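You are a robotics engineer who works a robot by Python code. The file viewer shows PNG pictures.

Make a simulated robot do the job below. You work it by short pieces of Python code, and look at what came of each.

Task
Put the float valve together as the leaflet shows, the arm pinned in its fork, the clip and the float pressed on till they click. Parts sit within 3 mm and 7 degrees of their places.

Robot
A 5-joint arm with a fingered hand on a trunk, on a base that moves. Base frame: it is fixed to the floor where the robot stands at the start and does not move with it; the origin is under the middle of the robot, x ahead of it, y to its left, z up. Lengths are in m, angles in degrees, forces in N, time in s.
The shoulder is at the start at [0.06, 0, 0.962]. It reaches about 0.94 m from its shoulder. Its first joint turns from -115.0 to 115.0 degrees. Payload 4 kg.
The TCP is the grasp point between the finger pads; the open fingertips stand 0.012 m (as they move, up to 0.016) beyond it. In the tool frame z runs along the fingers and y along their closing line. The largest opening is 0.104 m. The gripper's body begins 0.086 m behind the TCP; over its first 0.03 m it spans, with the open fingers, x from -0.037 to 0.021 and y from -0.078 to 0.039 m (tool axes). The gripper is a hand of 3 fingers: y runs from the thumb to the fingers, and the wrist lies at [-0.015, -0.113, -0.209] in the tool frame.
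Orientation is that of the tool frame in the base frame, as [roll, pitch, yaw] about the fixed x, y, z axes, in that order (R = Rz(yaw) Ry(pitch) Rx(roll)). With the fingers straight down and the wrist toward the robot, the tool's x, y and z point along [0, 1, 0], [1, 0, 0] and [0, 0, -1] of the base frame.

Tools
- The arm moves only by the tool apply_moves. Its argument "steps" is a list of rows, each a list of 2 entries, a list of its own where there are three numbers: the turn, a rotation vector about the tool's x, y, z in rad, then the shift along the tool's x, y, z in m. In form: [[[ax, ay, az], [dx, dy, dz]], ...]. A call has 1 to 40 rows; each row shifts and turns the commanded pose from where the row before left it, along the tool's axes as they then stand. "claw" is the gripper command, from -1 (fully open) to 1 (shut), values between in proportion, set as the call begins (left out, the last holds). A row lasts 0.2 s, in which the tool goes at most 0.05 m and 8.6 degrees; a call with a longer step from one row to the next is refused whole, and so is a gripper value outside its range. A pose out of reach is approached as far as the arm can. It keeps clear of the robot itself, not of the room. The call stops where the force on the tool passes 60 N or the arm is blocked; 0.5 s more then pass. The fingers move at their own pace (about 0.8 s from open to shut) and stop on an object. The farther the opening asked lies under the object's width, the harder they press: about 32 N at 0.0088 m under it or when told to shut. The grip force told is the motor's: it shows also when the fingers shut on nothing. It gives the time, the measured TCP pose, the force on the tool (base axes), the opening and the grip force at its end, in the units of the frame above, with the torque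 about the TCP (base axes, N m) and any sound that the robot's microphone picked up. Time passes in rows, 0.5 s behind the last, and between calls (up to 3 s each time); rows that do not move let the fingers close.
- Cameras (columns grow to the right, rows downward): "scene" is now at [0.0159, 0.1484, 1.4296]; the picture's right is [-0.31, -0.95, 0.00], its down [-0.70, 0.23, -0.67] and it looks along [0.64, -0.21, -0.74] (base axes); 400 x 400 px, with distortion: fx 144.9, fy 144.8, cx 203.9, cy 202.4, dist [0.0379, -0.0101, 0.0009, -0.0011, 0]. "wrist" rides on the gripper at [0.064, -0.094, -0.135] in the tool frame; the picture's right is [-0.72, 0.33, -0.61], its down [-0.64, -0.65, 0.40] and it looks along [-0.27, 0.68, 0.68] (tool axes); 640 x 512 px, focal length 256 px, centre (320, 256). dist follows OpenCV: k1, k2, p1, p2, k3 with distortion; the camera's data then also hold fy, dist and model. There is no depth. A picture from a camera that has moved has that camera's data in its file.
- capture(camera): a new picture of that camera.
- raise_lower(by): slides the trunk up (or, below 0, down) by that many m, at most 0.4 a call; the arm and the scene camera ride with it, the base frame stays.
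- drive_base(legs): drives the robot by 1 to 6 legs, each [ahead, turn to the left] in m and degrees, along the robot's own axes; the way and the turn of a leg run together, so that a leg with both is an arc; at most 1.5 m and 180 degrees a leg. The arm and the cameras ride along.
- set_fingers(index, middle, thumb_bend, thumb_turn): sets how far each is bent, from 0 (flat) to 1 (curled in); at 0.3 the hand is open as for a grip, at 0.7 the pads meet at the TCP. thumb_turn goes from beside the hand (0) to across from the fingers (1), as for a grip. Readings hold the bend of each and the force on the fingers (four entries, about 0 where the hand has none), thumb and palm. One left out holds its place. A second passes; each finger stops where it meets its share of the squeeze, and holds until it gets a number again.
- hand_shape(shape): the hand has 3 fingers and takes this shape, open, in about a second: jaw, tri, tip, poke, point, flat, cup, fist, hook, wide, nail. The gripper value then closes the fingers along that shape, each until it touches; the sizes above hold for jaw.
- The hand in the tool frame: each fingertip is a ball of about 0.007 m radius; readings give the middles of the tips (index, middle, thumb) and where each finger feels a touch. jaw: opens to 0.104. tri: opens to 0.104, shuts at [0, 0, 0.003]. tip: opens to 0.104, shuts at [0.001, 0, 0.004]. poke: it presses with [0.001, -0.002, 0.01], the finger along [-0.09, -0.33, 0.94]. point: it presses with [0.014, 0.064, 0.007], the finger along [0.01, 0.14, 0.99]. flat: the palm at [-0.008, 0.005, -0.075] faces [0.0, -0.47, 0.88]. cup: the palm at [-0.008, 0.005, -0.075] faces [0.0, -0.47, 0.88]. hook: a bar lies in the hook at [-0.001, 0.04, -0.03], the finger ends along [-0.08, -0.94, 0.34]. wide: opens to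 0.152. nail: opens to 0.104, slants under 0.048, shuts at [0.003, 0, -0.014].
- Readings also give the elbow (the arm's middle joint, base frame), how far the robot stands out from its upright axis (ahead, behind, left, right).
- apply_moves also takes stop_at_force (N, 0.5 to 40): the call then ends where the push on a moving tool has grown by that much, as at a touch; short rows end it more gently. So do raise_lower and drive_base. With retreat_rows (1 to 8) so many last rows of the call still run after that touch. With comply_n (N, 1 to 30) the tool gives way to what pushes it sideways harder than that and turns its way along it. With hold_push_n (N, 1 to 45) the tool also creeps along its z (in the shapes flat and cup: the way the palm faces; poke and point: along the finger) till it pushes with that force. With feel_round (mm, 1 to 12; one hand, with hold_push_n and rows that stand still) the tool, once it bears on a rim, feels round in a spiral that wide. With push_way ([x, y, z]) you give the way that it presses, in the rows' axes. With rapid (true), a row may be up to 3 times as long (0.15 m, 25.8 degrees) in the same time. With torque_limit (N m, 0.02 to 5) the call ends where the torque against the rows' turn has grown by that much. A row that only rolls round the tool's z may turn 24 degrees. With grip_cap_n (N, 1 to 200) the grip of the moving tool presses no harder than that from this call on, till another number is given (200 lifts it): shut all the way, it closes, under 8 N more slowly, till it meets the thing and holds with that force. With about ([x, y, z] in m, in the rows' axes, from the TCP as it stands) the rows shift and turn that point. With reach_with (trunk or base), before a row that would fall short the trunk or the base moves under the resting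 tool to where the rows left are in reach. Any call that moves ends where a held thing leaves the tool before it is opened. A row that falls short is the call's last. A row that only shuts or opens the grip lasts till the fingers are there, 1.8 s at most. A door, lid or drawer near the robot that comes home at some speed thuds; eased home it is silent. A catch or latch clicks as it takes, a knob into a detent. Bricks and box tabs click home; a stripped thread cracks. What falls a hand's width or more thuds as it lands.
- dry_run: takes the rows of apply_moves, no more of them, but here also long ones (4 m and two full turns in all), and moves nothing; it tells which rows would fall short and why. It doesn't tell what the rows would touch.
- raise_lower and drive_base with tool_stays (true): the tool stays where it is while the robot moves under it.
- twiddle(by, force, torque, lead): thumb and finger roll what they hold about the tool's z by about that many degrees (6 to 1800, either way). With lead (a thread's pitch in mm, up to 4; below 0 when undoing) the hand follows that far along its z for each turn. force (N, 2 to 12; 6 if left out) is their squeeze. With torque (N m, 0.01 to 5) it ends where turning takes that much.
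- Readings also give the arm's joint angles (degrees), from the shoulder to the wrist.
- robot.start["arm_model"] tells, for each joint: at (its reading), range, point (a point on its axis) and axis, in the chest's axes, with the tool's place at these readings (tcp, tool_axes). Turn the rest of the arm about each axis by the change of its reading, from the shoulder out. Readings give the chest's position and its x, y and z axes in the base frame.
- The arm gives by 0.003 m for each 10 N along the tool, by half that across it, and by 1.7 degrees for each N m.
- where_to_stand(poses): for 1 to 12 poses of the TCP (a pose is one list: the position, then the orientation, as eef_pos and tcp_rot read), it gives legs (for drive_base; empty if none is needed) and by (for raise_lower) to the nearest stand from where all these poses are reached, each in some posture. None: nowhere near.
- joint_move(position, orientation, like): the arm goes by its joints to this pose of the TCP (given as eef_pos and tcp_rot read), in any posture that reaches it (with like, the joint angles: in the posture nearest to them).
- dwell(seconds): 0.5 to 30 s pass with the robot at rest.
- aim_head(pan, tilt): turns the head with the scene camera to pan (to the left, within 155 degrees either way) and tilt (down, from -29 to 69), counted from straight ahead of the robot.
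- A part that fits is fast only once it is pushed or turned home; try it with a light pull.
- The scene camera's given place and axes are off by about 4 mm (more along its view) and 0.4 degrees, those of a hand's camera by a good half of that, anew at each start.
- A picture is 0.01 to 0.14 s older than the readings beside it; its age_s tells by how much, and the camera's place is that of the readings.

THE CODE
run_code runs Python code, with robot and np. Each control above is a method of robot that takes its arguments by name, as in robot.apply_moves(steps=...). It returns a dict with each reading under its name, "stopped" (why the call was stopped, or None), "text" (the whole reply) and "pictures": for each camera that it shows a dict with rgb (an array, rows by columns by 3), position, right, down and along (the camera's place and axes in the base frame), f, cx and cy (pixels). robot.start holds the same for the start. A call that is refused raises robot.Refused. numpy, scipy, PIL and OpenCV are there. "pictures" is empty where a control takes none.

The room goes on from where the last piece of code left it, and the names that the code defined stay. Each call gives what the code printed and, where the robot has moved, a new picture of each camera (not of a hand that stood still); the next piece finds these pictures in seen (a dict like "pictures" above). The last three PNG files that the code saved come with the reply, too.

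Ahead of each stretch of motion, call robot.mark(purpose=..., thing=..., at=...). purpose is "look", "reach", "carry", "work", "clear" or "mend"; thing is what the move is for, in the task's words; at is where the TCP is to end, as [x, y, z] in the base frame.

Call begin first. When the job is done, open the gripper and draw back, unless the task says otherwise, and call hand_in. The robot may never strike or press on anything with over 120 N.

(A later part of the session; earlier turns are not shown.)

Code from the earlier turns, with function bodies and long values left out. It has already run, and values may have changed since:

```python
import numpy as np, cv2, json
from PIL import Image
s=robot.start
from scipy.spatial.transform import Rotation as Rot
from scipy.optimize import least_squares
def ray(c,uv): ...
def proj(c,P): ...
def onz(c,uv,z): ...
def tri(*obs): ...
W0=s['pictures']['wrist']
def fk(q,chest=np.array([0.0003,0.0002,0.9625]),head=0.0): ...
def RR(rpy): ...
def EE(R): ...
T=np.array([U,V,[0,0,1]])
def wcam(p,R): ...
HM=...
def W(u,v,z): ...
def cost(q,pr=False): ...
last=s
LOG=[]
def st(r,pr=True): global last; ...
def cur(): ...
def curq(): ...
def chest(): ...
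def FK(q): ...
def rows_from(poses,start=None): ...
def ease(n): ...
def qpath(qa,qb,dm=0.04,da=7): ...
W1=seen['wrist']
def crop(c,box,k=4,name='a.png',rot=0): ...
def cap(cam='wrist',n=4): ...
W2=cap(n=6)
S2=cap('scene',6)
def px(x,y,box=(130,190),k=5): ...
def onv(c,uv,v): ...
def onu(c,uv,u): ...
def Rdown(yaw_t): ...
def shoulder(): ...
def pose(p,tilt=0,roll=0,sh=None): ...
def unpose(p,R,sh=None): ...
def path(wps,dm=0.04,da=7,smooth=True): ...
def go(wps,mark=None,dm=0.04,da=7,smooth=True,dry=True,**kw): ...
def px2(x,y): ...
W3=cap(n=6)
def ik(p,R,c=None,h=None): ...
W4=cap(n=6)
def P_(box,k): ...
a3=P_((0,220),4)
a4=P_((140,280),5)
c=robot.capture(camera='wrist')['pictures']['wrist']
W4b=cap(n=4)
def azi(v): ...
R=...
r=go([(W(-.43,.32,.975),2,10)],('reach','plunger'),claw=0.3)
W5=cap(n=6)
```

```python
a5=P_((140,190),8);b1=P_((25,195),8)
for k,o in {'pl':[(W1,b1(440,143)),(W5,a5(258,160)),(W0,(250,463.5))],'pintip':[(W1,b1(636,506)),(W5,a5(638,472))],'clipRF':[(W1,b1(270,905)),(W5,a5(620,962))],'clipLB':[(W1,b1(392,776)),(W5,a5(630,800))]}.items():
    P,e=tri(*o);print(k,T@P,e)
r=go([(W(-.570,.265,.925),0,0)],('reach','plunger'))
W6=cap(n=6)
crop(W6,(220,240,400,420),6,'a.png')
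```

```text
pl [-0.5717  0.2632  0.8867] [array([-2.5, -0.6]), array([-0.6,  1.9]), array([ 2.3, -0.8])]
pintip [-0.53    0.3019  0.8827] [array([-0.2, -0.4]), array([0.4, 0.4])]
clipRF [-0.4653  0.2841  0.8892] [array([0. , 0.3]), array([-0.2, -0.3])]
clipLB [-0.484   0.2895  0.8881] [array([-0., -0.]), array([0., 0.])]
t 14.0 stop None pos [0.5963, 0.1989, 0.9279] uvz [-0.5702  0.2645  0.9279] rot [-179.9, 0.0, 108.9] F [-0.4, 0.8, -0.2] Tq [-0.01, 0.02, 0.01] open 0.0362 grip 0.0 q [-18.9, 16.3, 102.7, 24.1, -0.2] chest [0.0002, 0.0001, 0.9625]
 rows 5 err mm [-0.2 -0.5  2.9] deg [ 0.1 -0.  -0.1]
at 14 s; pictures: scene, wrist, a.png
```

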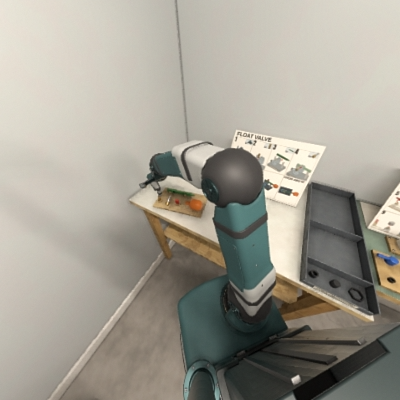

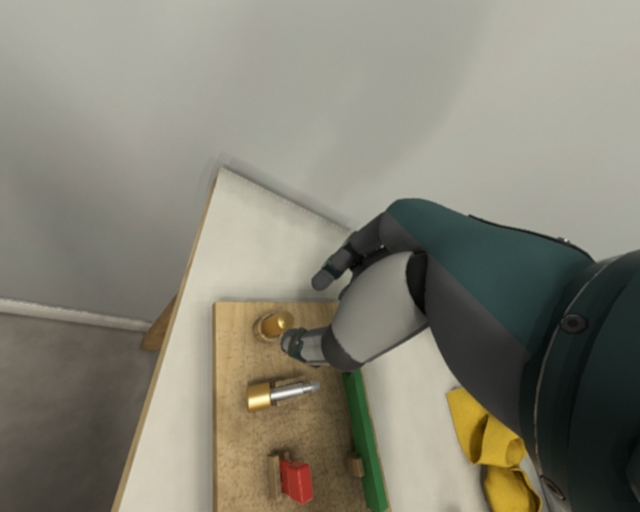

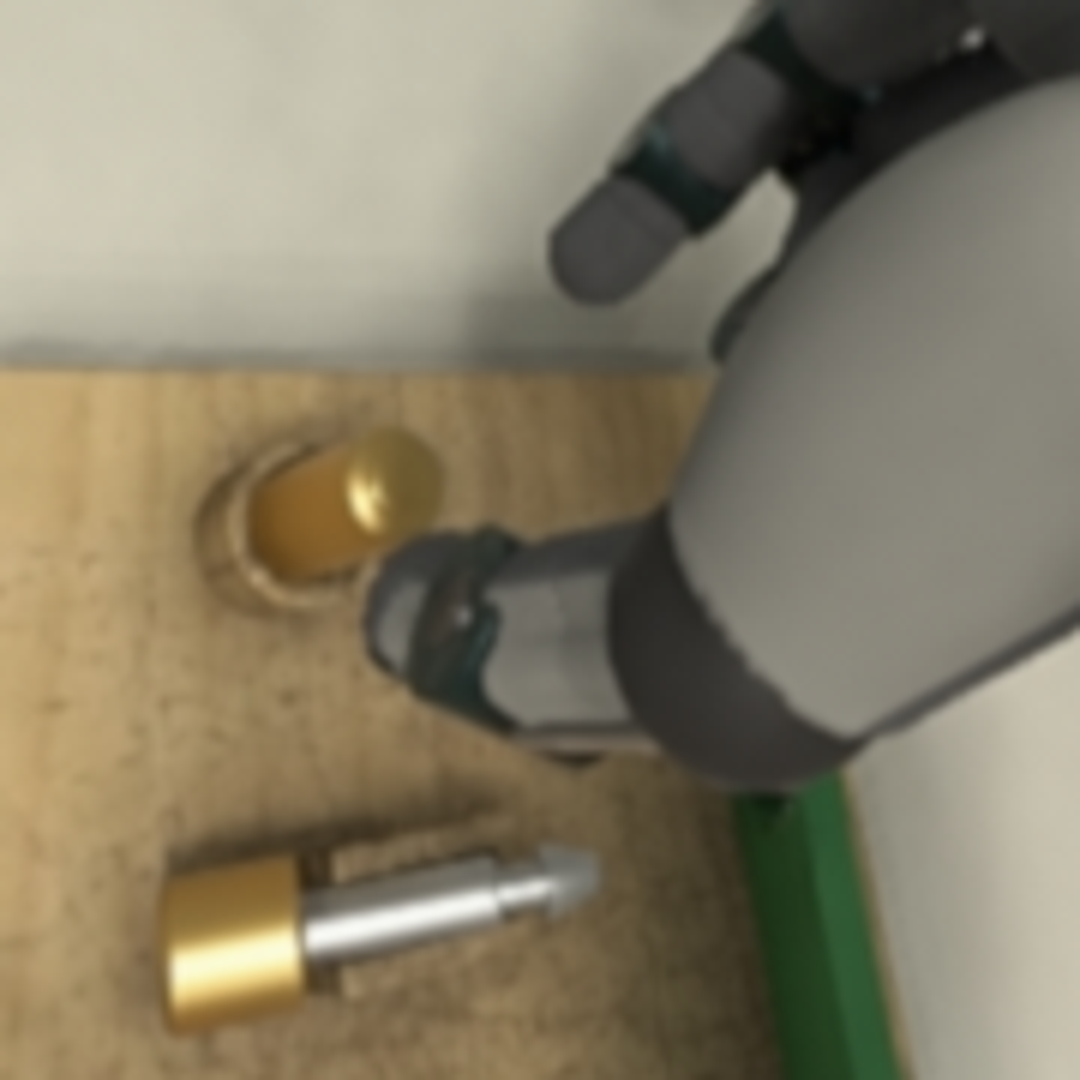

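```python
VIEWS=dict(W0=W0,W1=W1,W2=W2,W3=W3,W4=W4,W4b=W4b,W5=W5,W6=W6)
sift=cv2.SIFT_create(nfeatures=4000,contrastThreshold=0.01)
def feats(c):
    g=cv2.cvtColor(c['rgb'],cv2.COLOR_RGB2GRAY);g=cv2.resize(g,None,fx=2,fy=2,interpolation=cv2.INTER_CUBIC)
    m=np.full(g.shape,255,np.uint8);cv2.fillPoly(m,[(HM*2).astype(np.int32)],0);cv2.fillPoly(m,[np.array([(270,330),(300,270),(350,225),(400,195),(420,380),(280,380)])*2],0);m=cv2.erode(m,np.ones((15,15),np.uint8))
    k,d=sift.detectAndCompute(g,m);return np.array([(np.array(x.pt)+0.5-0.25)/2 for x in k]),d
FE={k:feats(c) for k,c in VIEWS.items()}
def matches(a,b):
    (pa,da),(pb,db)=FE[a],FE[b];out=[]
    for m,n in cv2.BFMatcher().knnMatch(da,db,k=2):
        if m.distance<0.75*n.distance:
            P,e=tri((VIEWS[a],pa[m.queryIdx]),(VIEWS[b],pb[m.trainIdx]));Q=T@P
            if np.abs(e).max()<3 and 0.83<Q[2]<1.15 and -0.8<Q[0]<0.3 and 0.15<Q[1]<0.9: out.append((pa[m.queryIdx],pb[m.trainIdx],P))
    return out
MT={}
ks=[k for k in VIEWS if k!='W4']
for i,a in enumerate(ks):
    for b in ks[i+1:]:
        MT[a,b]=matches(a,b)
print({k:len(v) for k,v in MT.items()})
for c,l in [(W5,LOG[-2]),(W6,LOG[-1])]:
    R=RR(l['tcp_rot']);print(R.T@(c['position']-l['eef_pos']),R.T@c['along'])
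print(last['fingertips'])
```

```text
{('W0', 'W1'): 3, ('W0', 'W2'): 0, ('W0', 'W3'): 0, ('W0', 'W4b'): 0, ('W0', 'W5'): 4, ('W0', 'W6'): 2, ('W1', 'W2'): 88, ('W1', 'W3'): 81, ('W1', 'W4b'): 64, ('W1', 'W5'): 116, ('W1', 'W6'): 5, ('W2', 'W3'): 297, ('W2', 'W4b'): 153, ('W2', 'W5'): 20, ('W2', 'W6'): 0, ('W3', 'W4b'): 162, ('W3', 'W5'): 22, ('W3', 'W6'): 1, ('W4b', 'W5'): 12, ('W4b', 'W6'): 0, ('W5', 'W6'): 15}
[ 0.064  -0.0955 -0.1371] [-0.2673  0.683   0.6798]
[ 0.0642 -0.0946 -0.135 ] [-0.269   0.683   0.6791]
[[-0.0001, 0.024, 0.0042], [-0.0087, -0.0039, -0.0466], [0.0002, -0.0256, 0.0032]]
at 14 s; pictures: none, as the robot has not moved
```

```python
CP=np.array([0.0639,-0.0950,-0.1354]);CR=np.array([[-0.7195,-0.6408,-0.2678],[0.3252,-0.6525,0.6842],[-0.6137,0.4045,0.6783]])
u_,_,v_=np.linalg.svd(CR);CR=u_@v_
def fix(c,x):
    M=np.array([c['right'],c['down'],c['along']]).T;u_,_,v_=np.linalg.svd(M);M=u_@v_
    d=dict(c);d['position']=c['position']+M@x[:3]*1e-3;M=M@Rot.from_rotvec(np.radians(x[3:6])).as_matrix()
    d['right'],d['down'],d['along']=M.T;d['f']=c['f']*(1+x[6]/100);return d
def rays(c,uv):
    d=((uv[:,0]-c['cx'])/c['f'])[:,None]*c['right']+((uv[:,1]-c['cy'])/c['f'])[:,None]*c['down']+c['along'];return d/np.linalg.norm(d,axis=1)[:,None]
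def epi(ca,cb,ua,ub):
    da,db=rays(ca,ua),rays(cb,ub);b=cb['position']-ca['position'];b=b/np.linalg.norm(b)
    na=np.cross(b,da);nb=np.cross(b,db)
    return np.sum(np.cross(da,db)*b,1)/np.sqrt(np.sum(na**2,1)+np.sum(nb**2,1))*256*1.2
toolcam=wcam(np.zeros(3),np.eye(3))
TIPS=[(np.array([-0.0001,0.024,0.0042]),(320,282.7))]
def res(x,w=1,pri=1):
    C={k:fix(c,x) for k,c in VIEWS.items()};r=[]
    for (a,b),m in MT.items():
        if len(m): r.append(epi(C[a],C[b],np.array([z[0] for z in m]),np.array([z[1] for z in m]))/0.4*min(1,(40/len(m))**.5))
    tc=fix(toolcam,x)
    r.append(np.concatenate([(proj(tc,p)[0]-uv)/0.7*w for p,uv in TIPS]))
    r.append(x/np.array([2,2,3,.25,.25,.25,.5])*pri)
    return np.concatenate(r)
print('tip proj',proj(toolcam,TIPS[0][0]))
for w in (0,1):
    r=least_squares(res,np.zeros(7),args=(w,),loss='soft_l1');cov=np.linalg.inv(r.jac.T@r.jac)
    print(r.x,np.sqrt(np.diag(cov)),np.median(np.abs(res(np.zeros(7)))),np.median(np.abs(r.fun)),proj(fix(toolcam,r.x),TIPS[0][0]))
XC=r.x
```

```text
tip proj [[318.9054 282.3193]]
[ 0.3222 -4.3479 -0.8373 -0.274  -0.0113 -0.2197 -0.0245] [0.3497 0.4276 1.4461 0.0502 0.0345 0.0167 0.2876] 0.4608992265351779 0.25121589389649557 [[318.4172 286.6823]]
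[ 0.0629 -3.9866  0.0391 -0.2889 -0.012  -0.206   0.0018] [0.3497 0.4241 1.4206 0.0503 0.0347 0.0165 0.2905] 0.4608992265351779 0.24845502176846454 [[318.765  286.2914]]
at 14 s; pictures: none, as the robot has not moved
```

```python
for x in (np.zeros(7),XC):
    C={k:fix(c,x) for k,c in VIEWS.items()}
    print({a+b:(round(float(np.median(e)),2),round(float(1.48*np.median(np.abs(e-np.median(e)))),2)) for (a,b),m in MT.items() if len(m)>3 for e in [epi(C[a],C[b],np.array([z[0] for z in m]),np.array([z[1] for z in m]))]})
def draw(c,box,k,sph=(),lines=(),pts=(),name='a.png',gain=1.0):
    x0,y0,x1,y1=box
    im=np.array(Image.fromarray(c['rgb'][y0:y1,x0:x1]).resize(((x1-x0)*k,(y1-y0)*k),Image.BICUBIC))
    if gain!=1: im=(255*(im/255.)**(1/gain)).astype(np.uint8)
    f=lambda P:((proj(c,P)-[x0,y0])*k)
    for P,r,col in sph:
        d=P-c['position'];d/=np.linalg.norm(d);e1=np.cross(d,[0.3,0.5,0.8]);e1/=np.linalg.norm(e1);e2=np.cross(d,e1)
        t=np.linspace(0,2*np.pi,40)[:,None];cv2.polylines(im,[f(P+r*(np.cos(t)*e1+np.sin(t)*e2)).round().astype(np.int32)],True,col,1,cv2.LINE_AA)
    for L,col in lines: cv2.polylines(im,[f(np.array(L)).round().astype(np.int32)],False,col,1,cv2.LINE_AA)
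    for P,col in pts: cv2.drawMarker(im,tuple(int(a) for a in f(P)[0].round()),col,cv2.MARKER_CROSS,10)
    if name: Image.fromarray(im).save(name)
    return im
ims=[]
for c,tips,box in [(W6,last['fingertips'],(260,240,380,380)),(W3,s['fingertips'],(300,200,420,340)),(W3,s['fingertips'],(230,310,350,450))]:
    tc=dict(toolcam,rgb=c['rgb']);t2=fix(tc,XC)
    im=draw(tc,box,5,sph=[(np.array(p),0.007,(255,0,0)) for p in tips],name=None,gain=1.5)
    im2=draw(t2,box,5,sph=[(np.array(p),0.007,(0,255,0)) for p in tips],name=None,gain=1.5)
    m=(im2[...,1].astype(int)-im2[...,0]>80);im[m]=im2[m];ims.append(im)
Image.fromarray(np.hstack(ims)).save('a.png')
```

```text
{'W0W5': (1.29, 1.37), 'W1W2': (0.1, 0.48), 'W1W3': (0.31, 0.38), 'W1W4b': (0.66, 0.22), 'W1W5': (-0.06, 0.48), 'W1W6': (0.95, 0.66), 'W2W3': (0.28, 0.17), 'W2W4b': (0.56, 0.24), 'W2W5': (0.69, 0.11), 'W3W4b': (0.29, 0.2), 'W3W5': (0.79, 0.17), 'W4bW5': (0.49, 0.26), 'W5W6': (-0.97, 0.42)}
{'W0W5': (0.86, 1.36), 'W1W2': (-0.35, 0.24), 'W1W3': (0.16, 0.32), 'W1W4b': (0.05, 0.24), 'W1W5': (-0.29, 0.33), 'W1W6': (0.31, 0.46), 'W2W3': (0.11, 0.23), 'W2W4b': (0.03, 0.14), 'W2W5': (0.08, 0.17), 'W3W4b': (0.01, 0.21), 'W3W5': (0.34, 0.19), 'W4bW5': (0.06, 0.35), 'W5W6': (-0.55, 0.14)}
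at 14 s; pictures: a.png
```

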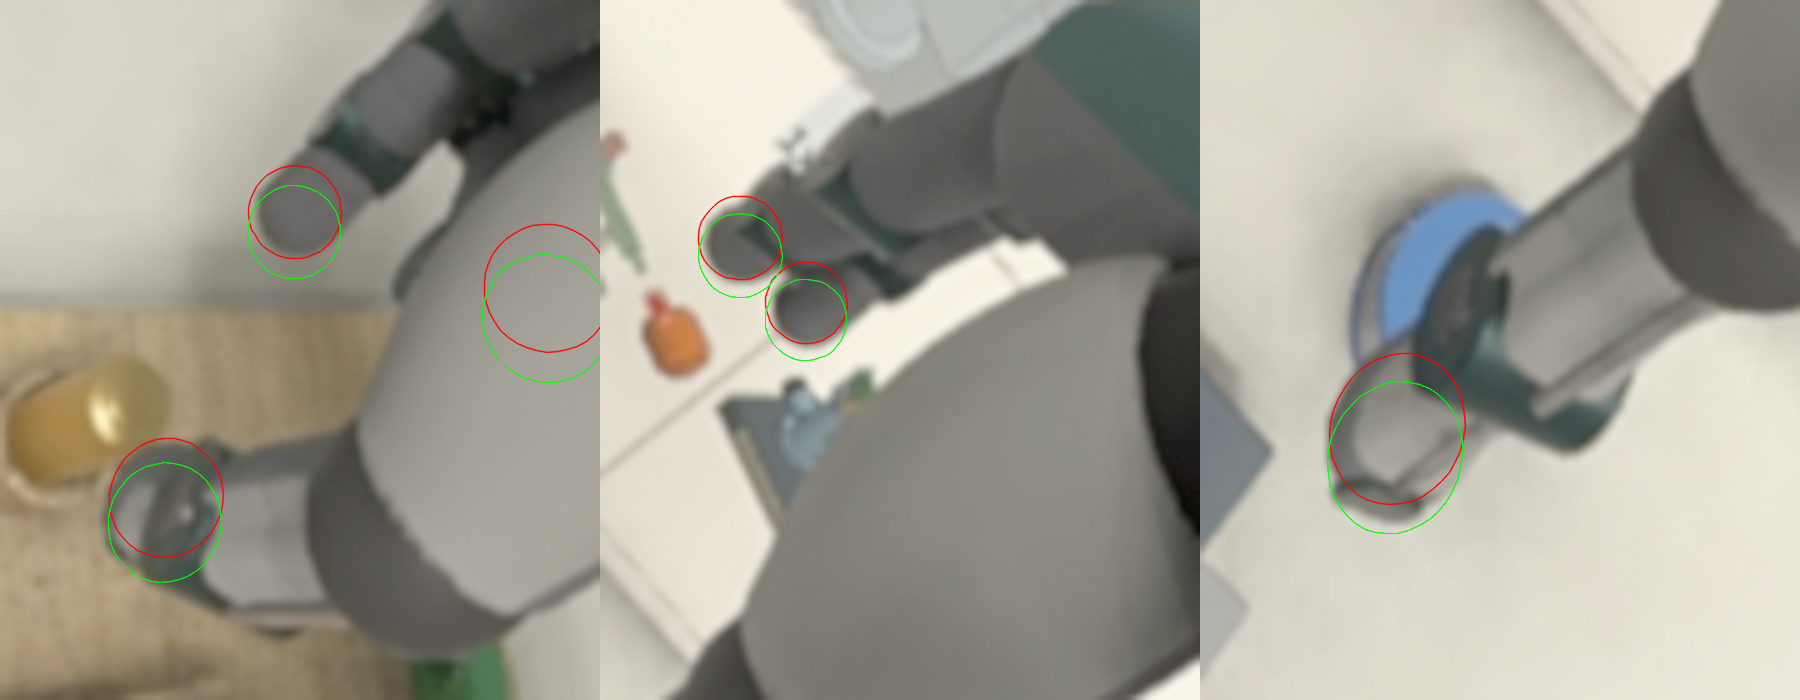

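```python
TIPS=[(np.array([-0.0001,0.024,0.0042]),(319.8,283.2),.5),(np.array(s['fingertips'][0]),(328.4,248.6),.5),(np.array(s['fingertips'][1]),(341.8,261.6),.5),(np.array(s['fingertips'][2]),(269.4,398),2),(np.array([0.0002,-0.0256,0.0032]),(292.4,341),1.5)]
a6=P_((220,240),6)
MAN=[dict(W3=a3(*x),W4=a4(*y)) for x,y in [((333,335),(633,357)),((352,355),(645,378)),((457,265),(708,300)),((476,285),(720,322)),((650,722),(842,833)),((762,615),(920,727)),((795,583),(941,697)),((838,918),(928,1098)),((957,847),(1026,1047)),((920,808),(993,988)),((508,208),(543,175)),((978,720),(908,875))]]
MAN+=[dict(W1=b1(636,506),W5=a5(638,472),W6=a6(602,869)),dict(W1=b1(270,905),W5=a5(620,962))]
def BA(verbose=True):
    ks=list(VIEWS)
    def cams(x): return {k:fix(fix(VIEWS[k],x[:7]),np.r_[x[7+6*i:13+6*i],0]) for i,k in enumerate(ks)}
    MM={k:(np.array([z[0] for z in m]),np.array([z[1] for z in m])) for k,m in MT.items() if len(m)}
    def res(x):
        C=cams(x);r=[]
        for (a,b),(ua,ub) in MM.items(): r.append(epi(C[a],C[b],ua,ub)/0.3*min(1,(60/len(ua))**.5))
        for m in MAN: r.append(np.concatenate([proj(C[k],P)[0]-uv for P in [tri(*[(C[k],uv) for k,uv in m.items()])[0]] for k,uv in m.items()])/0.5)
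        tc=fix(toolcam,x[:7]);r.append(np.concatenate([(proj(tc,p)[0]-uv)/sg for p,uv,sg in TIPS]))
        r.append(x[:7]/np.array([1.5,1.5,2.5,.2,.2,.2,.2]));r.append(x[7:]/np.tile([.5,.5,.5,.08,.08,.08],len(ks)))
        return np.concatenate(r)
    r=least_squares(res,np.zeros(7+6*len(ks)),loss='soft_l1',max_nfev=25)
    if verbose: print(r.x[:7],np.sqrt(np.diag(np.linalg.inv(r.jac.T@r.jac)))[:7]);print(r.x[7:].reshape(-1,6).round(2));print([(proj(fix(toolcam,r.x[:7]),p)[0]-uv).round(1) for p,uv,sg in TIPS])
    return r.x[:7],cams(r.x)
XC,C=BA()
def cyl(P0,P1,r,col=(255,0,0),c=None):
    P0,P1=np.array(P0),np.array(P1);a=(P1-P0)/np.linalg.norm(P1-P0);e1=np.cross(a,[0.3,0.5,0.8]);e1/=np.linalg.norm(e1);e2=np.cross(a,e1);t=np.linspace(0,2*np.pi,40)[:,None]
    L=[(P+r*(np.cos(t)*e1+np.sin(t)*e2),col) for P in (P0,P1)]
    if c is not None:
        n=np.cross(a,P0-c['position']);n/=np.linalg.norm(n);L+=[([P0+sg*r*n,P1+sg*r*n],col) for sg in (1,-1)]
    return L
P,e=tri((C['W1'],b1(440,146)),(C['W5'],a5(258,163)),(C['W6'],a6(394,485)));print(T@P,e)
print('ring',T@tri((C['W1'],b1(412,200)),(C['W5'],a5(236,275)),(C['W6'],a6(303,523)))[0])
for m in MAN: print(T@tri(*[(C[k],uv) for k,uv in m.items()])[0])
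PL=P.copy()
Image.fromarray(np.hstack([draw(C[k],b,12,lines=cyl([PL[0],PL[1],0.855],PL,0.007,c=C[k]),name=None,gain=1.3) for k,b in [('W1',(55,195,100,245)),('W5',(148,195,193,245)),('W6',(250,300,295,350))]])).save('a.png')
```

```text
[-0.0581 -1.5073  0.2336 -0.1819 -0.1081 -0.1406  0.0446] [0.4001 0.4394 1.2636 0.1065 0.0948 0.0625 0.188 ]
[[ 0.02 -0.08 -0.17 -0.01  0.04 -0.03]
 [-0.08 -0.23 -0.54 -0.05 -0.05  0.  ]
 [-0.28 -0.06  0.61  0.02  0.03 -0.01]
 [ 0.02  0.3  -0.3  -0.   -0.03  0.03]
 [ 0.03  0.02 -0.1   0.01  0.01 -0.  ]
 [-0.04 -0.26 -0.12 -0.    0.01 -0.03]
 [ 1.06  0.2   1.19 -0.    0.02  0.02]
 [-0.05 -0.03  0.13  0.01 -0.03  0.01]]
[array([-0.4,  0.3]), array([ 0.2, -0.1]), array([-0.1, -0.1]), array([ 0.4, -0.7]), array([ 1.2, -0. ])]
[-0.5683  0.2641  0.8937] [array([-0.1, -0.4]), array([ 0.6, -0. ]), array([-0.5,  0.5])]
ring [-0.5686  0.2641  0.8703]
[-0.2445  0.3802  0.9648]
[-0.2411  0.3803  0.9647]
[-0.245   0.3957  0.964 ]
[-0.2414  0.3958  0.9639]
[-0.1794  0.3759  0.9643]
[-0.1792  0.3939  0.9634]
[-0.179   0.4001  0.9623]
[-0.1363  0.3793  0.9455]
[-0.127   0.3965  0.9451]
[-0.1359  0.3966  0.9444]
[-0.2769  0.4381  0.8674]
[-0.1128  0.4372  0.8688]
[-0.5264  0.3003  0.8907]
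[-0.4634  0.2826  0.8977]
at 14 s; pictures: a.png
```

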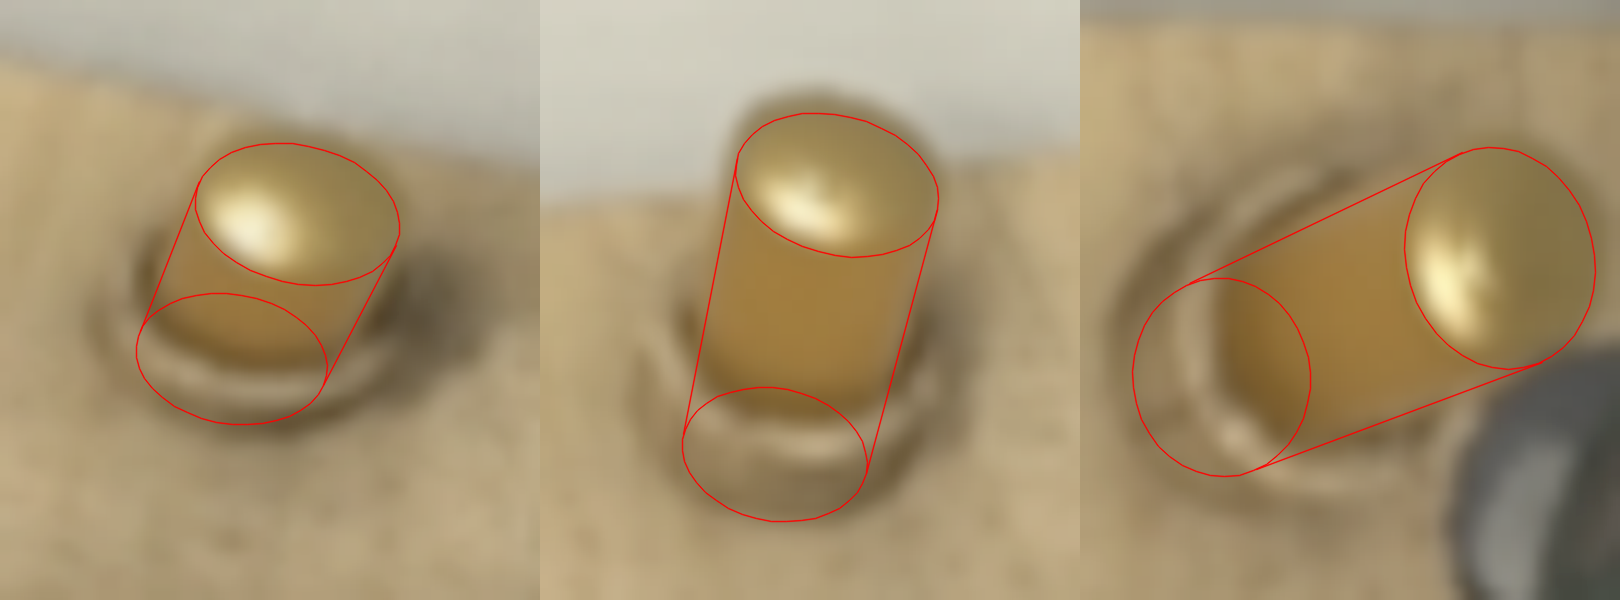

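```python
for k in [('W5','W6'),('W1','W5'),('W1','W6')]:
    Q=np.array([T@tri((C[k[0]],a),(C[k[1]],b))[0] for a,b,_ in MT[k]]);Q=Q[(Q[:,1]<0.4)&(Q[:,0]>-0.62)&(Q[:,0]<-0.35)];print(k,len(Q),np.percentile(Q[:,2],[10,30,50,70,90]))
def toolfromcam(c):
    M=np.array([c['right'],c['down'],c['along']]).T;u_,_,v_=np.linalg.svd(M);R=u_@v_@CR.T;return c['position']-R@CP,R
print('cam',T@toolfromcam(W6)[0],'read',T@np.array(last['eef_pos']))
d=robot.dry_run(steps=[[[0,0,0],[0,0,0]]]);print(d['text'])
p,R=cur();print([p+R@np.array(x) for x in last['fingertips']])
for c,l,tg in [(W3,LOG[2],(-.16,.46,1.005)),(W4,LOG[3],(-.255,.405,1.0)),(W4b,LOG[4],(-.255,.405,1.0)),(W5,LOG[-2],(-.43,.32,.975)),(W6,LOG[-1],(-.57,.265,.925))]:
    print((T@toolfromcam(c)[0]-tg)*1e3,(T@np.array(l['eef_pos'])-tg)*1e3)
```

```text
('W5', 'W6') 14 [0.8524 0.8592 0.8594 0.8595 0.8598]
('W1', 'W5') 97 [0.8581 0.8586 0.859  0.8597 0.8682]
('W1', 'W6') 3 [0.8592 0.8597 0.8602 0.8608 0.8613]
cam [-0.5704  0.2644  0.9275] read [-0.5702  0.2645  0.9279]
every row is in reach
fingertips at the last pose, as now bent (base frame): [[0.62, 0.205, 0.924], [0.595, 0.187, 0.975], [0.572, 0.189, 0.925]]
[array([0.619 , 0.2066, 0.9237]), array([0.5955, 0.1894, 0.9745]), array([0.572 , 0.1908, 0.9247])]
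[0.8368 0.1913 2.0178] [1.8705 0.1632 1.6   ]
[-0.8024  0.2276 -1.4615] [-1.4083 -0.0455  0.    ]
[-1.3432  0.0146 -1.4238] [-2.1192  0.0753 -0.5   ]
[-0.3133 -3.0111  0.1912] [-0.7881 -2.3926 -1.3   ]
[-0.4285 -0.5507  2.4592] [-0.2291 -0.4746  2.9   ]
at 14 s; pictures: scene, wrist
```

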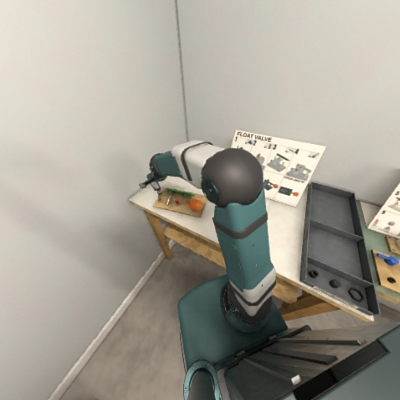

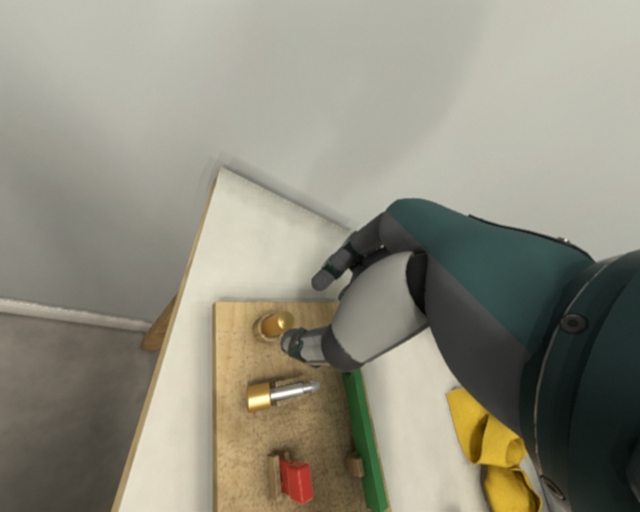

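```python
ZB=0.859
def wc(n=5): return fix(cap(n=n),XC)
r=go([(W(-.5688,.2643,.892),0,0)],('reach','plunger'),dm=0.012)
W7=wc()
ft=[np.array(r['eef_pos'])+RR(r['tcp_rot'])@np.array(x) for x in r['fingertips']]
draw(W7,(260,255,370,365),9,lines=cyl([PL[0],PL[1],0.859],PL,0.0073,c=W7),sph=[(p,0.007,(0,255,0)) for p in ft],gain=1.3);
print(T@toolfromcam(seen['wrist'])[0])
```

```text
t 15.3 stop None pos [0.5959, 0.1966, 0.892] uvz [-0.5684  0.2659  0.892 ] rot [-179.9, 0.2, 108.9] F [0.1, 0.1, -0.6] Tq [0.01, 0.0, 0.0] open 0.0362 grip 0.0 q [-18.6, 18.4, 106.0, 18.6, -0.3] chest [0.0003, 0.0001, 0.9625]
 rows 4 err mm [0.4 1.6 0. ] deg [ 0.1 -0.2 -0.1]
[-0.5704  0.2644  0.9275]
at 15 s; pictures: scene, wrist, a.png
```

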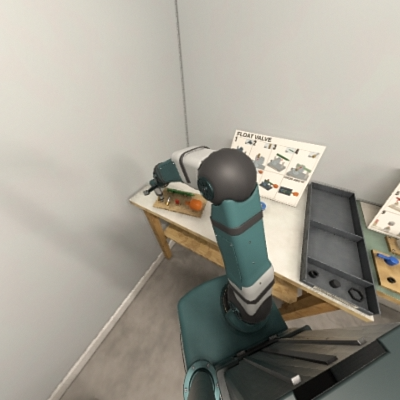

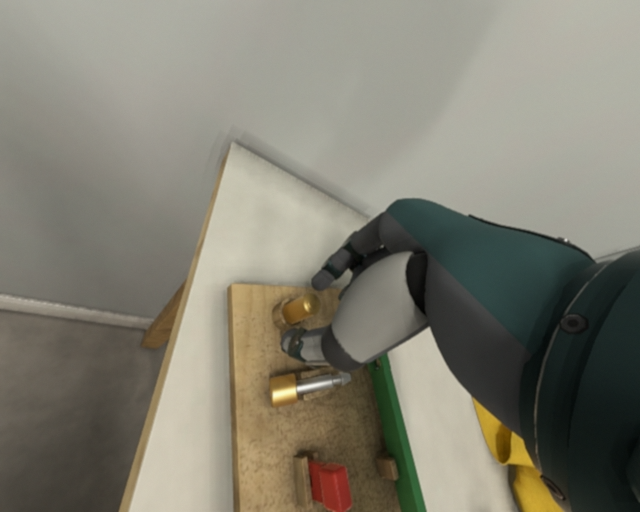

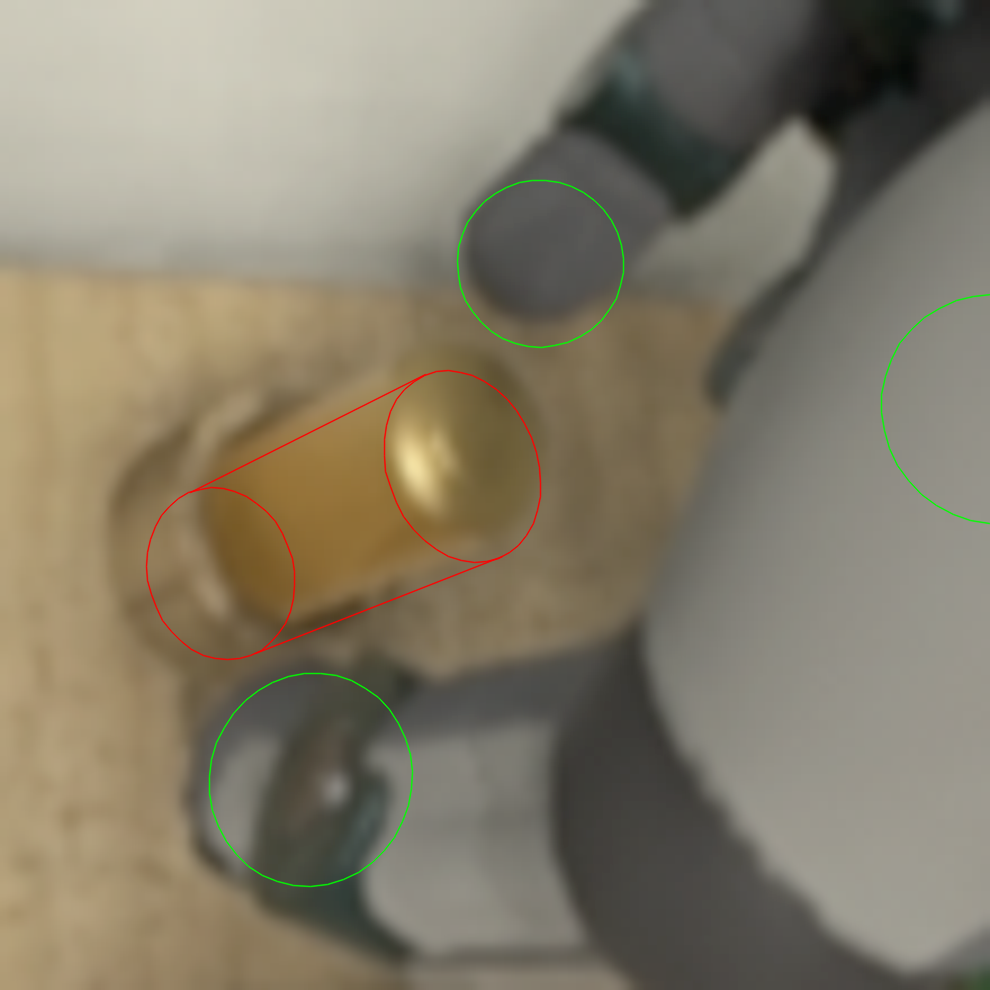

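```python
TC=fix(toolcam,XC)
a7=P_((260,255),9)
for zt in (-0.004,-0.002,0.0): print(zt,onz(TC,a7(460,441),zt))
W7r=cap(n=5)
print(T@toolfromcam(W7r)[0],EE(toolfromcam(W7r)[1]))
def addview(k,c,others=None):
    VIEWS[k]=c;FE[k]=feats(c)
    for a in (others or list(VIEWS)):
        if a not in (k,'W4'): MT[a,k]=matches(a,k)
    print({a:len(v) for a,v in MT.items() if a[1]==k and len(v)})
addview('W7',W7r)
MAN+=[dict(W1=b1(440,146),W5=a5(258,163),W6=a6(394,485),W7=a7(460,441))]
X2,C=BA()
print(T@tri(*[(C[k],uv) for k,uv in MAN[-1].items()])[0],T@toolfromcam(fix(C['W7'],-X2))[0])
print(robot.dry_run(steps=[[[0,0,0],[0,0,0]]])['text']);print(ft)
```

```text
-0.004 [ 0.003 -0.001 -0.004]
-0.002 [ 0.0021  0.0004 -0.002 ]
0.0 [0.0012 0.0018 0.    ]
[-0.5684  0.2648  0.8926] [-179.9345    0.2111  108.8542]
{('W0', 'W7'): 1, ('W1', 'W7'): 3, ('W5', 'W7'): 14, ('W6', 'W7'): 160}
[-0.0352 -1.3933  0.0711 -0.1479 -0.1174 -0.1261  0.0339] [0.3853 0.4179 1.2726 0.1001 0.0897 0.0609 0.1826]
[[ 0.06 -0.09 -0.16 -0.    0.05 -0.04]
 [-0.03 -0.4  -0.64 -0.06 -0.04  0.01]
 [-0.27 -0.04  0.65  0.02  0.03 -0.01]
 [-0.01  0.32 -0.27 -0.01 -0.04  0.03]
 [ 0.03  0.03 -0.11  0.01  0.01 -0.  ]
 [-0.07 -0.29 -0.13 -0.01  0.01 -0.02]
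 [ 0.98  0.07  1.05  0.    0.03  0.03]
 [-0.22 -0.23  0.19  0.04 -0.04  0.  ]
 [ 0.1   0.76 -0.06 -0.02 -0.02 -0.01]]
[array([-0.4,  0.3]), array([ 0.2, -0.1]), array([-0.1, -0.1]), array([ 0.5, -0.9]), array([ 1.2, -0.2])]
[-0.5688  0.2639  0.8936] [-0.5676  0.2651  0.8924]
every row is in reach
fingertips at the last pose, as now bent (base frame): [[0.619, 0.204, 0.888], [0.594, 0.187, 0.939], [0.57, 0.188, 0.889]]
[array([0.6186, 0.2043, 0.8878]), array([0.5951, 0.1873, 0.9386]), array([0.5716, 0.1885, 0.8888])]
at 15 s; pictures: scene, wrist
```

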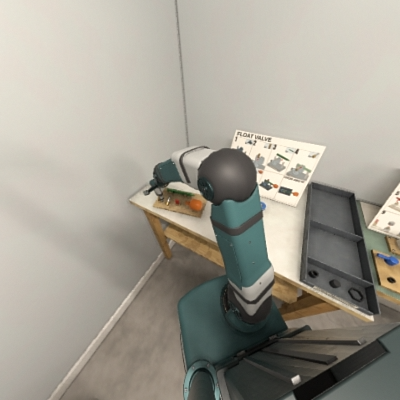

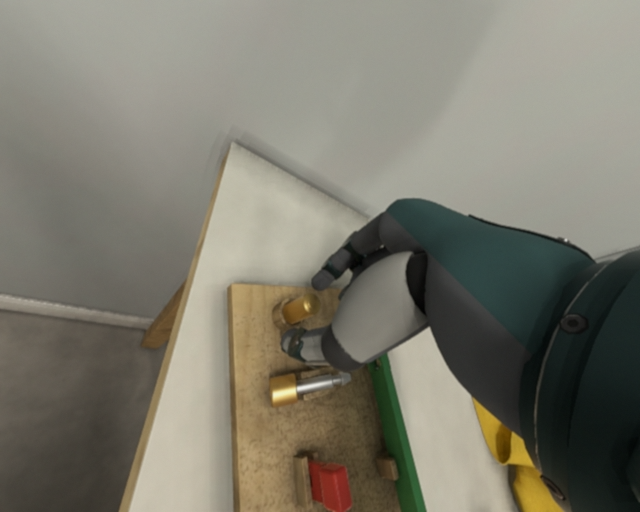

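```python
XC=X2;TC=fix(toolcam,XC)
Z=[[0,0,0],[0,0,0]]
def info(r): print({k:r[k] for k in r if k in('fingertips','finger forces','bend') or 'touch' in k or 'sound' in k})
r=st(robot.apply_moves(steps=[[[0,0,0],[0.0014,0.001,0]],Z,Z,Z],claw=1,grip_cap_n=14));print(r['text'])
W8=cap()
draw(dict(TC,rgb=W8['rgb']),(260,255,370,365),9,lines=cyl([0.0005,-0.0005,0.033],[0.0005,-0.0005,-0.002],0.0073,c=TC),sph=[(np.array(p),0.007,(0,255,0)) for p in r['fingertips']],gain=1.3);
```

```text
t 16.6 stop None pos [0.5951, 0.1973, 0.8916] uvz [-0.5683  0.2649  0.8916] rot [-179.9, 0.1, 109.0] F [0.1, -0.3, 0.7] Tq [-0.01, 0.0, 0.02] open 0.0092 grip 7.9 q [-18.7, 18.6, 105.9, 18.6, -0.2] chest [0.0003, 0.0001, 0.9625]
time: 16.6
eef_pos: [0.5951, 0.1973, 0.8916]
tcp_rot: [-179.9, 0.1, 109.0]
ft_force: [0.1, -0.3, 0.7]
mean force: [-0.34, -0.12, 0.6]
ft_torque: [-0.01, 0.0, 0.02]
opening: 0.0092
grip_force: 7.9
shape: tip
bend: [0.65, 0.93, 0.66, 1.0]
finger forces: [1.0, 0.1, 0.1, 0.0, 1.0, 0.1]
fingertips: [[0.0006, 0.012, 0.0039], [-0.0087, -0.0039, -0.0466], [-0.0004, -0.0148, 0.0041]]
touch: [[0.001, 0.0066, 0.004], -, [0.0018, -0.0078, 0.0038]]
joint angles: [-18.7, 18.6, 0.0, 105.9, 0.0, 18.6, -0.2]
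elbow: [0.1964, 0.0467, 1.273]
joints allow a turn about the tool's z of: [0.0, 0.0]
trunk travel left (down, up): [-0.475, 0.515]
robot x, y, heading: [0.0017, 0.001, -0.0]
stands out: [0.642, 0.286, 0.326, 0.326]
chest position: [0.0003, 0.0001, 0.9625]
chest axes: [[1.0, 0.0, 0.0], [0.0, 1.0, -0.0001], [0.0, 0.0001, 1.0]]
head pan, tilt: [-18.1, 47.8]
at 17 s; pictures: scene, wrist, a.png
```

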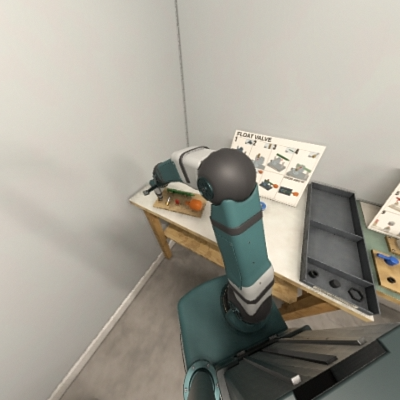

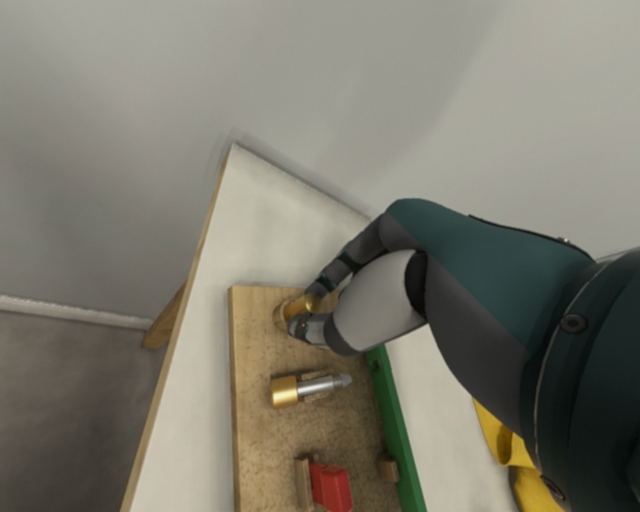

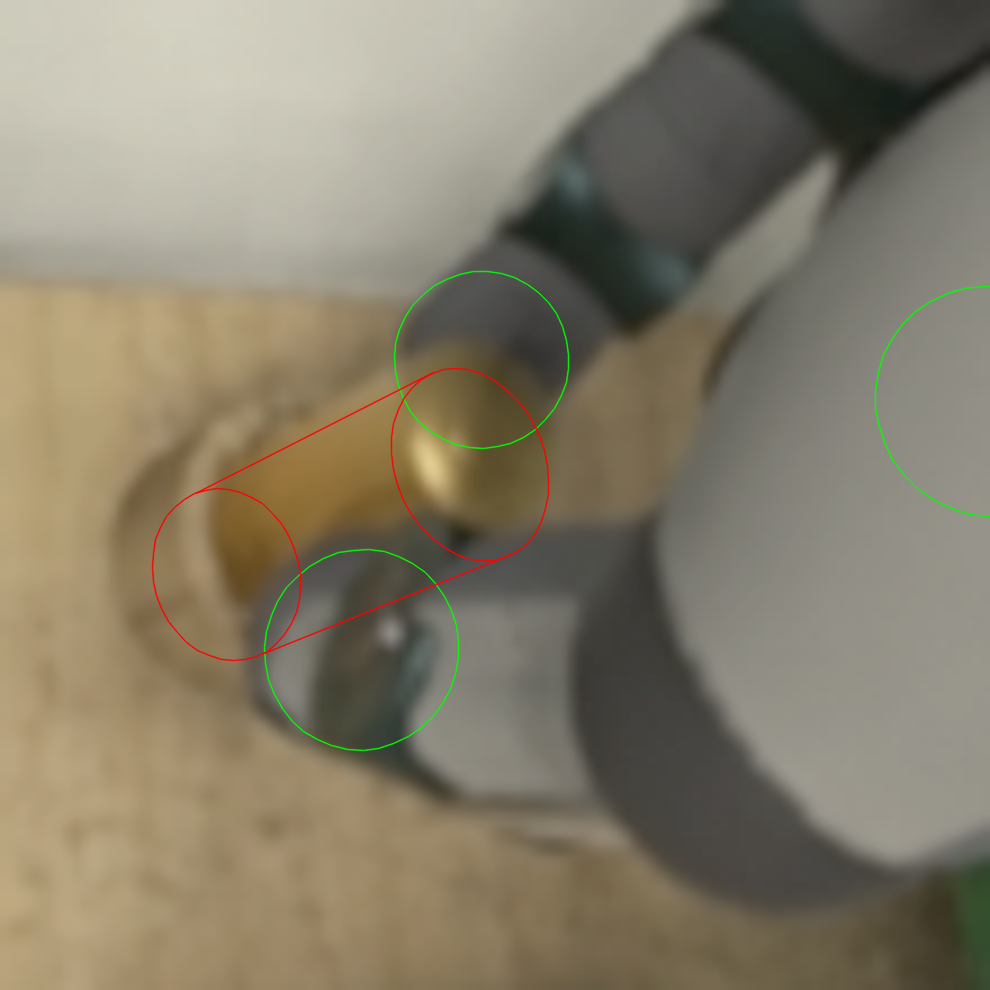

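```python
p,R=cur();pc=T@p
r=go([(W(pc[0],pc[1],.915),0,0)],('carry','plunger'),dm=0.008);info(r)
W9=cap()
draw(dict(TC,rgb=W9['rgb']),(260,255,370,365),9,lines=cyl([0.002,-0.0005,0.033],[0.002,-0.0005,-0.002],0.0073,c=TC),gain=1.3);
robot.mark(purpose='look',thing='floor behind the base',at=r['eef_pos'])
r=st(robot.aim_head(pan=150,tilt=50));info(r)
```

```text
t 17.9 stop None pos [0.5977, 0.1989, 0.9146] uvz [-0.5712  0.2655  0.9146] rot [179.7, -0.3, 108.4] F [0.1, -0.3, -0.6] Tq [0.0, -0.03, 0.0] open 0.0099 grip 6.5 q [-18.7, 16.9, 104.3, 21.5, 0.4] chest [0.0004, 0.0001, 0.9625]
 rows 4 err mm [-3.   0.6 -0.4] deg [-0.3  0.3  0.3]
{'bend': [0.65, 1.0, 0.67, 1.0], 'finger forces': [5.5, 0.1, 0.1, 0.0, 5.7, 0.1], 'fingertips': [[0.0006, 0.012, 0.0039], [-0.0083, -0.0026, -0.0579], [-0.0001, -0.012, 0.0028]], 'touch': [[0.0015, 0.008, 0.0043], None, [0.0011, -0.0074, 0.0029]]}
t 20.8 stop None pos [0.5976, 0.1989, 0.9143] uvz [-0.5712  0.2654  0.9143] rot [179.7, -0.3, 108.4] F [-0.4, -0.3, 0.2] Tq [-0.01, -0.01, 0.0] open 0.0099 grip 6.6 q [-18.7, 16.9, 104.3, 21.5, 0.4] chest [0.0004, 0.0001, 0.9625]
{'bend': [0.65, 1.0, 0.67, 1.0], 'finger forces': [5.5, 0.0, 0.1, 0.0, 5.7, 0.0], 'fingertips': [[0.0006, 0.012, 0.0039], [-0.0088, -0.0016, -0.0581], [-0.0001, -0.012, 0.0028]], 'touch': [[0.0027, 0.0075, 0.004], None, [0.001, -0.0082, 0.0033]]}
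at 21 s; pictures: scene, wrist, a.png
```

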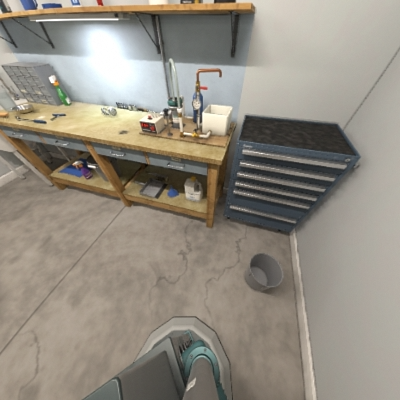

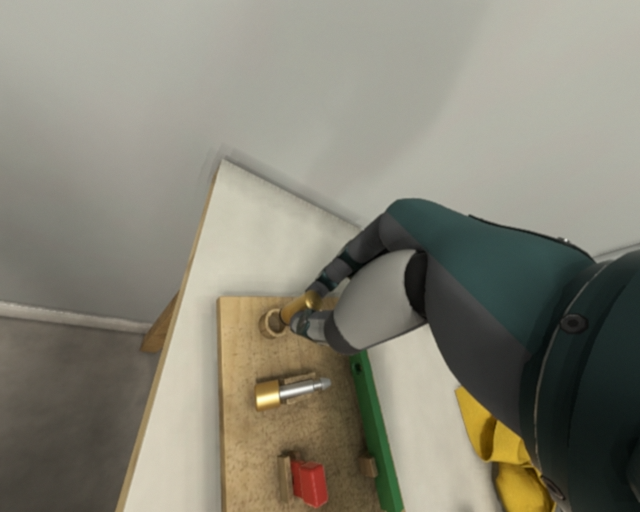

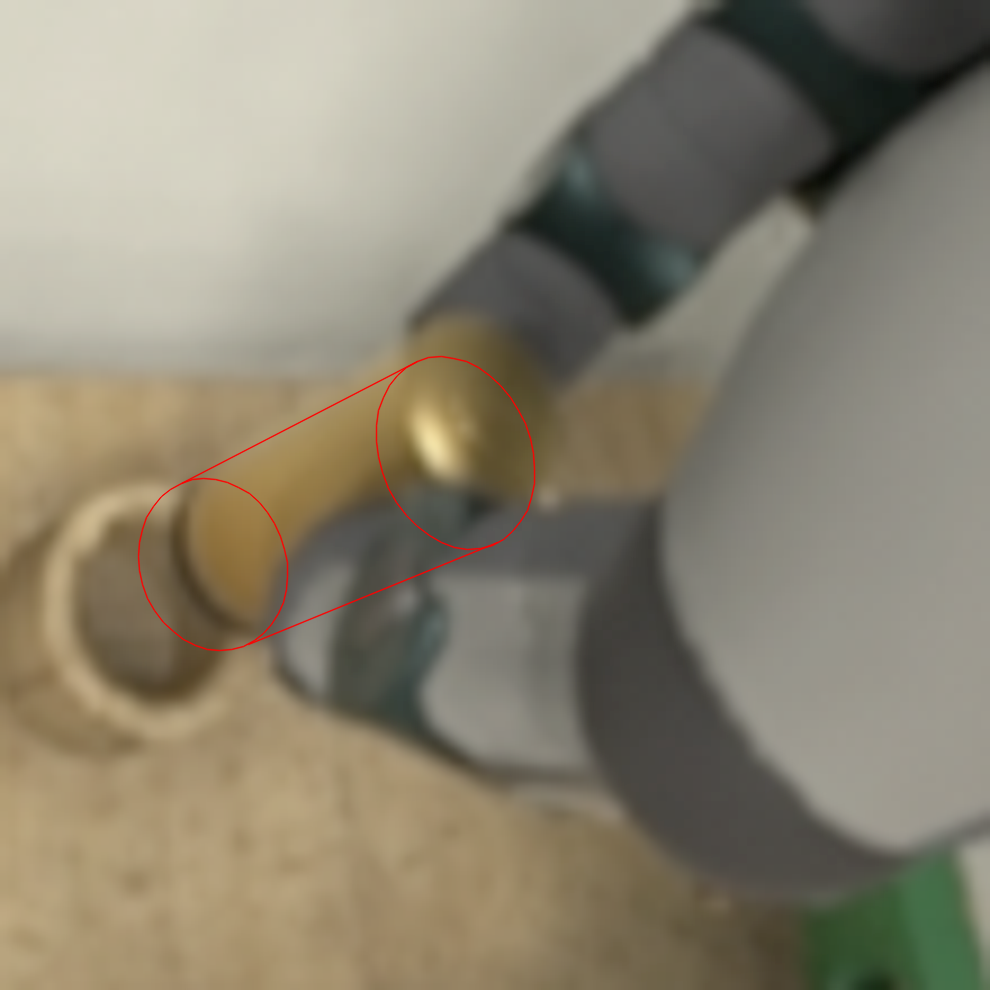

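```python
S3=seen['scene']
print('bucket',[T@onz(S3,uv,0) for uv in [(255,280),(262,291)]],'bench',[T@onz(S3,uv,0) for uv in [(128,206),(210,226)]],'wall',[T@onz(S3,uv,0) for uv in [(292,235),(305,395)]])
for z in (0.1,0.2):print('skirt',[onz(S3,uv,z)[:2] for uv in [(140,355),(152,335),(174,318),(195,317),(215,331),(230,365),(232,395)]])
print('neighbour edge',[T@onz(S2,px(*a),0.844) for a in [(1235,505),(1350,550)]])
def sim_legs(legs,x=None):
    c,h=chest();x=np.array([c[0],c[1],h]) if x is None else np.array(x,float)
    for a,t in legs:
        for i in range(50):
            x[2]+=t/100;x[:2]+=a/50*np.array([np.cos(np.radians(x[2])),np.sin(np.radians(x[2]))]);x[2]+=t/100
        print('centre',(T@np.r_[x[:2],0])[:2],'heading',x[2]+azi(np.array([1,0,0])))
    return x
print(azi(np.array([1,0,0])))
x=sim_legs([[-0.24,0],[0,46.7],[0.35,0]])
```

```text
bucket [array([-0.3962, -0.6629,  0.    ]), array([-0.457, -0.596,  0.   ])] bench [array([ 1.1772, -1.0624,  0.    ]), array([ 0.1228, -1.0735,  0.    ])] wall [array([-0.745 , -1.2203,  0.    ]), array([-0.721 , -0.1214,  0.    ])]
skirt [array([-0.2148, -0.1965]), array([-0.2661, -0.1058]), array([-0.2728,  0.0529]), array([-0.2025,  0.1832]), array([-0.0703,  0.2664]), array([0.1018, 0.263 ]), array([0.1971, 0.2059])]
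skirt [array([-0.2082, -0.1657]), array([-0.2556, -0.0818]), array([-0.2618,  0.0649]), array([-0.1968,  0.1854]), array([-0.0746,  0.2623]), array([0.0846, 0.2592]), array([0.1726, 0.2064])]
neighbour edge [array([0.3514, 0.2952, 0.844 ]), array([0.4137, 0.2991, 0.844 ])]
136.667261367435
centre [ 0.1742 -0.1645] heading 136.667261367435
centre [ 0.1742 -0.1645] heading 183.36726136743493
centre [-0.1752 -0.1851] heading 183.36726136743493
at 21 s; pictures: none, as the robot has not moved
```

```python
robot.mark(purpose='carry',thing='plunger',at=r['eef_pos'])
r=st(robot.aim_head(pan=-75,tilt=42),False)
r=go([(W(-.53,.30,.99),0,0),(W(-.30,.43,1.035),0,0),(W(-.11,.49,1.04),0,0)],('carry','plunger'),dm=0.045);info(r)
x=sim_legs([[-0.21,0],[0,43.3],[0.305,0]])
```

```text
t 28.1 stop stopped in row 16: the held thing left the tool; the commanded pose is now the measured one pos [0.4277, -0.2631, 1.0454] uvz [-0.1306  0.4849  1.0454] rot [179.9, 0.0, 52.5] F [0.0, 0.0, -1.0] Tq [-0.02, -0.05, 0.01] open 0.0 grip 3.9 q [37.4, -9.0, 113.0, 38.9, 0.1] chest [0.0002, -0.0, 0.9625]
 rows 16 err mm [-20.6  -5.1   5.4] deg [-0.1  0.  -2.7]
{'bend': [0.68, 0.93, 0.7, 1.0], 'finger forces': [0.0, 0.0, 0.1, 0.1, 0.1, 0.0], 'fingertips': [[0.0011, 0.0079, 0.004], [-0.009, -0.0041, -0.0482], [0.0002, -0.0066, 0.0035]]}
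centre [ 0.1526 -0.144 ] heading 136.667261367435
centre [ 0.1526 -0.144 ] heading 179.967261367435
centre [-0.1524 -0.1438] heading 179.967261367435
at 28 s; pictures: scene, wrist
```

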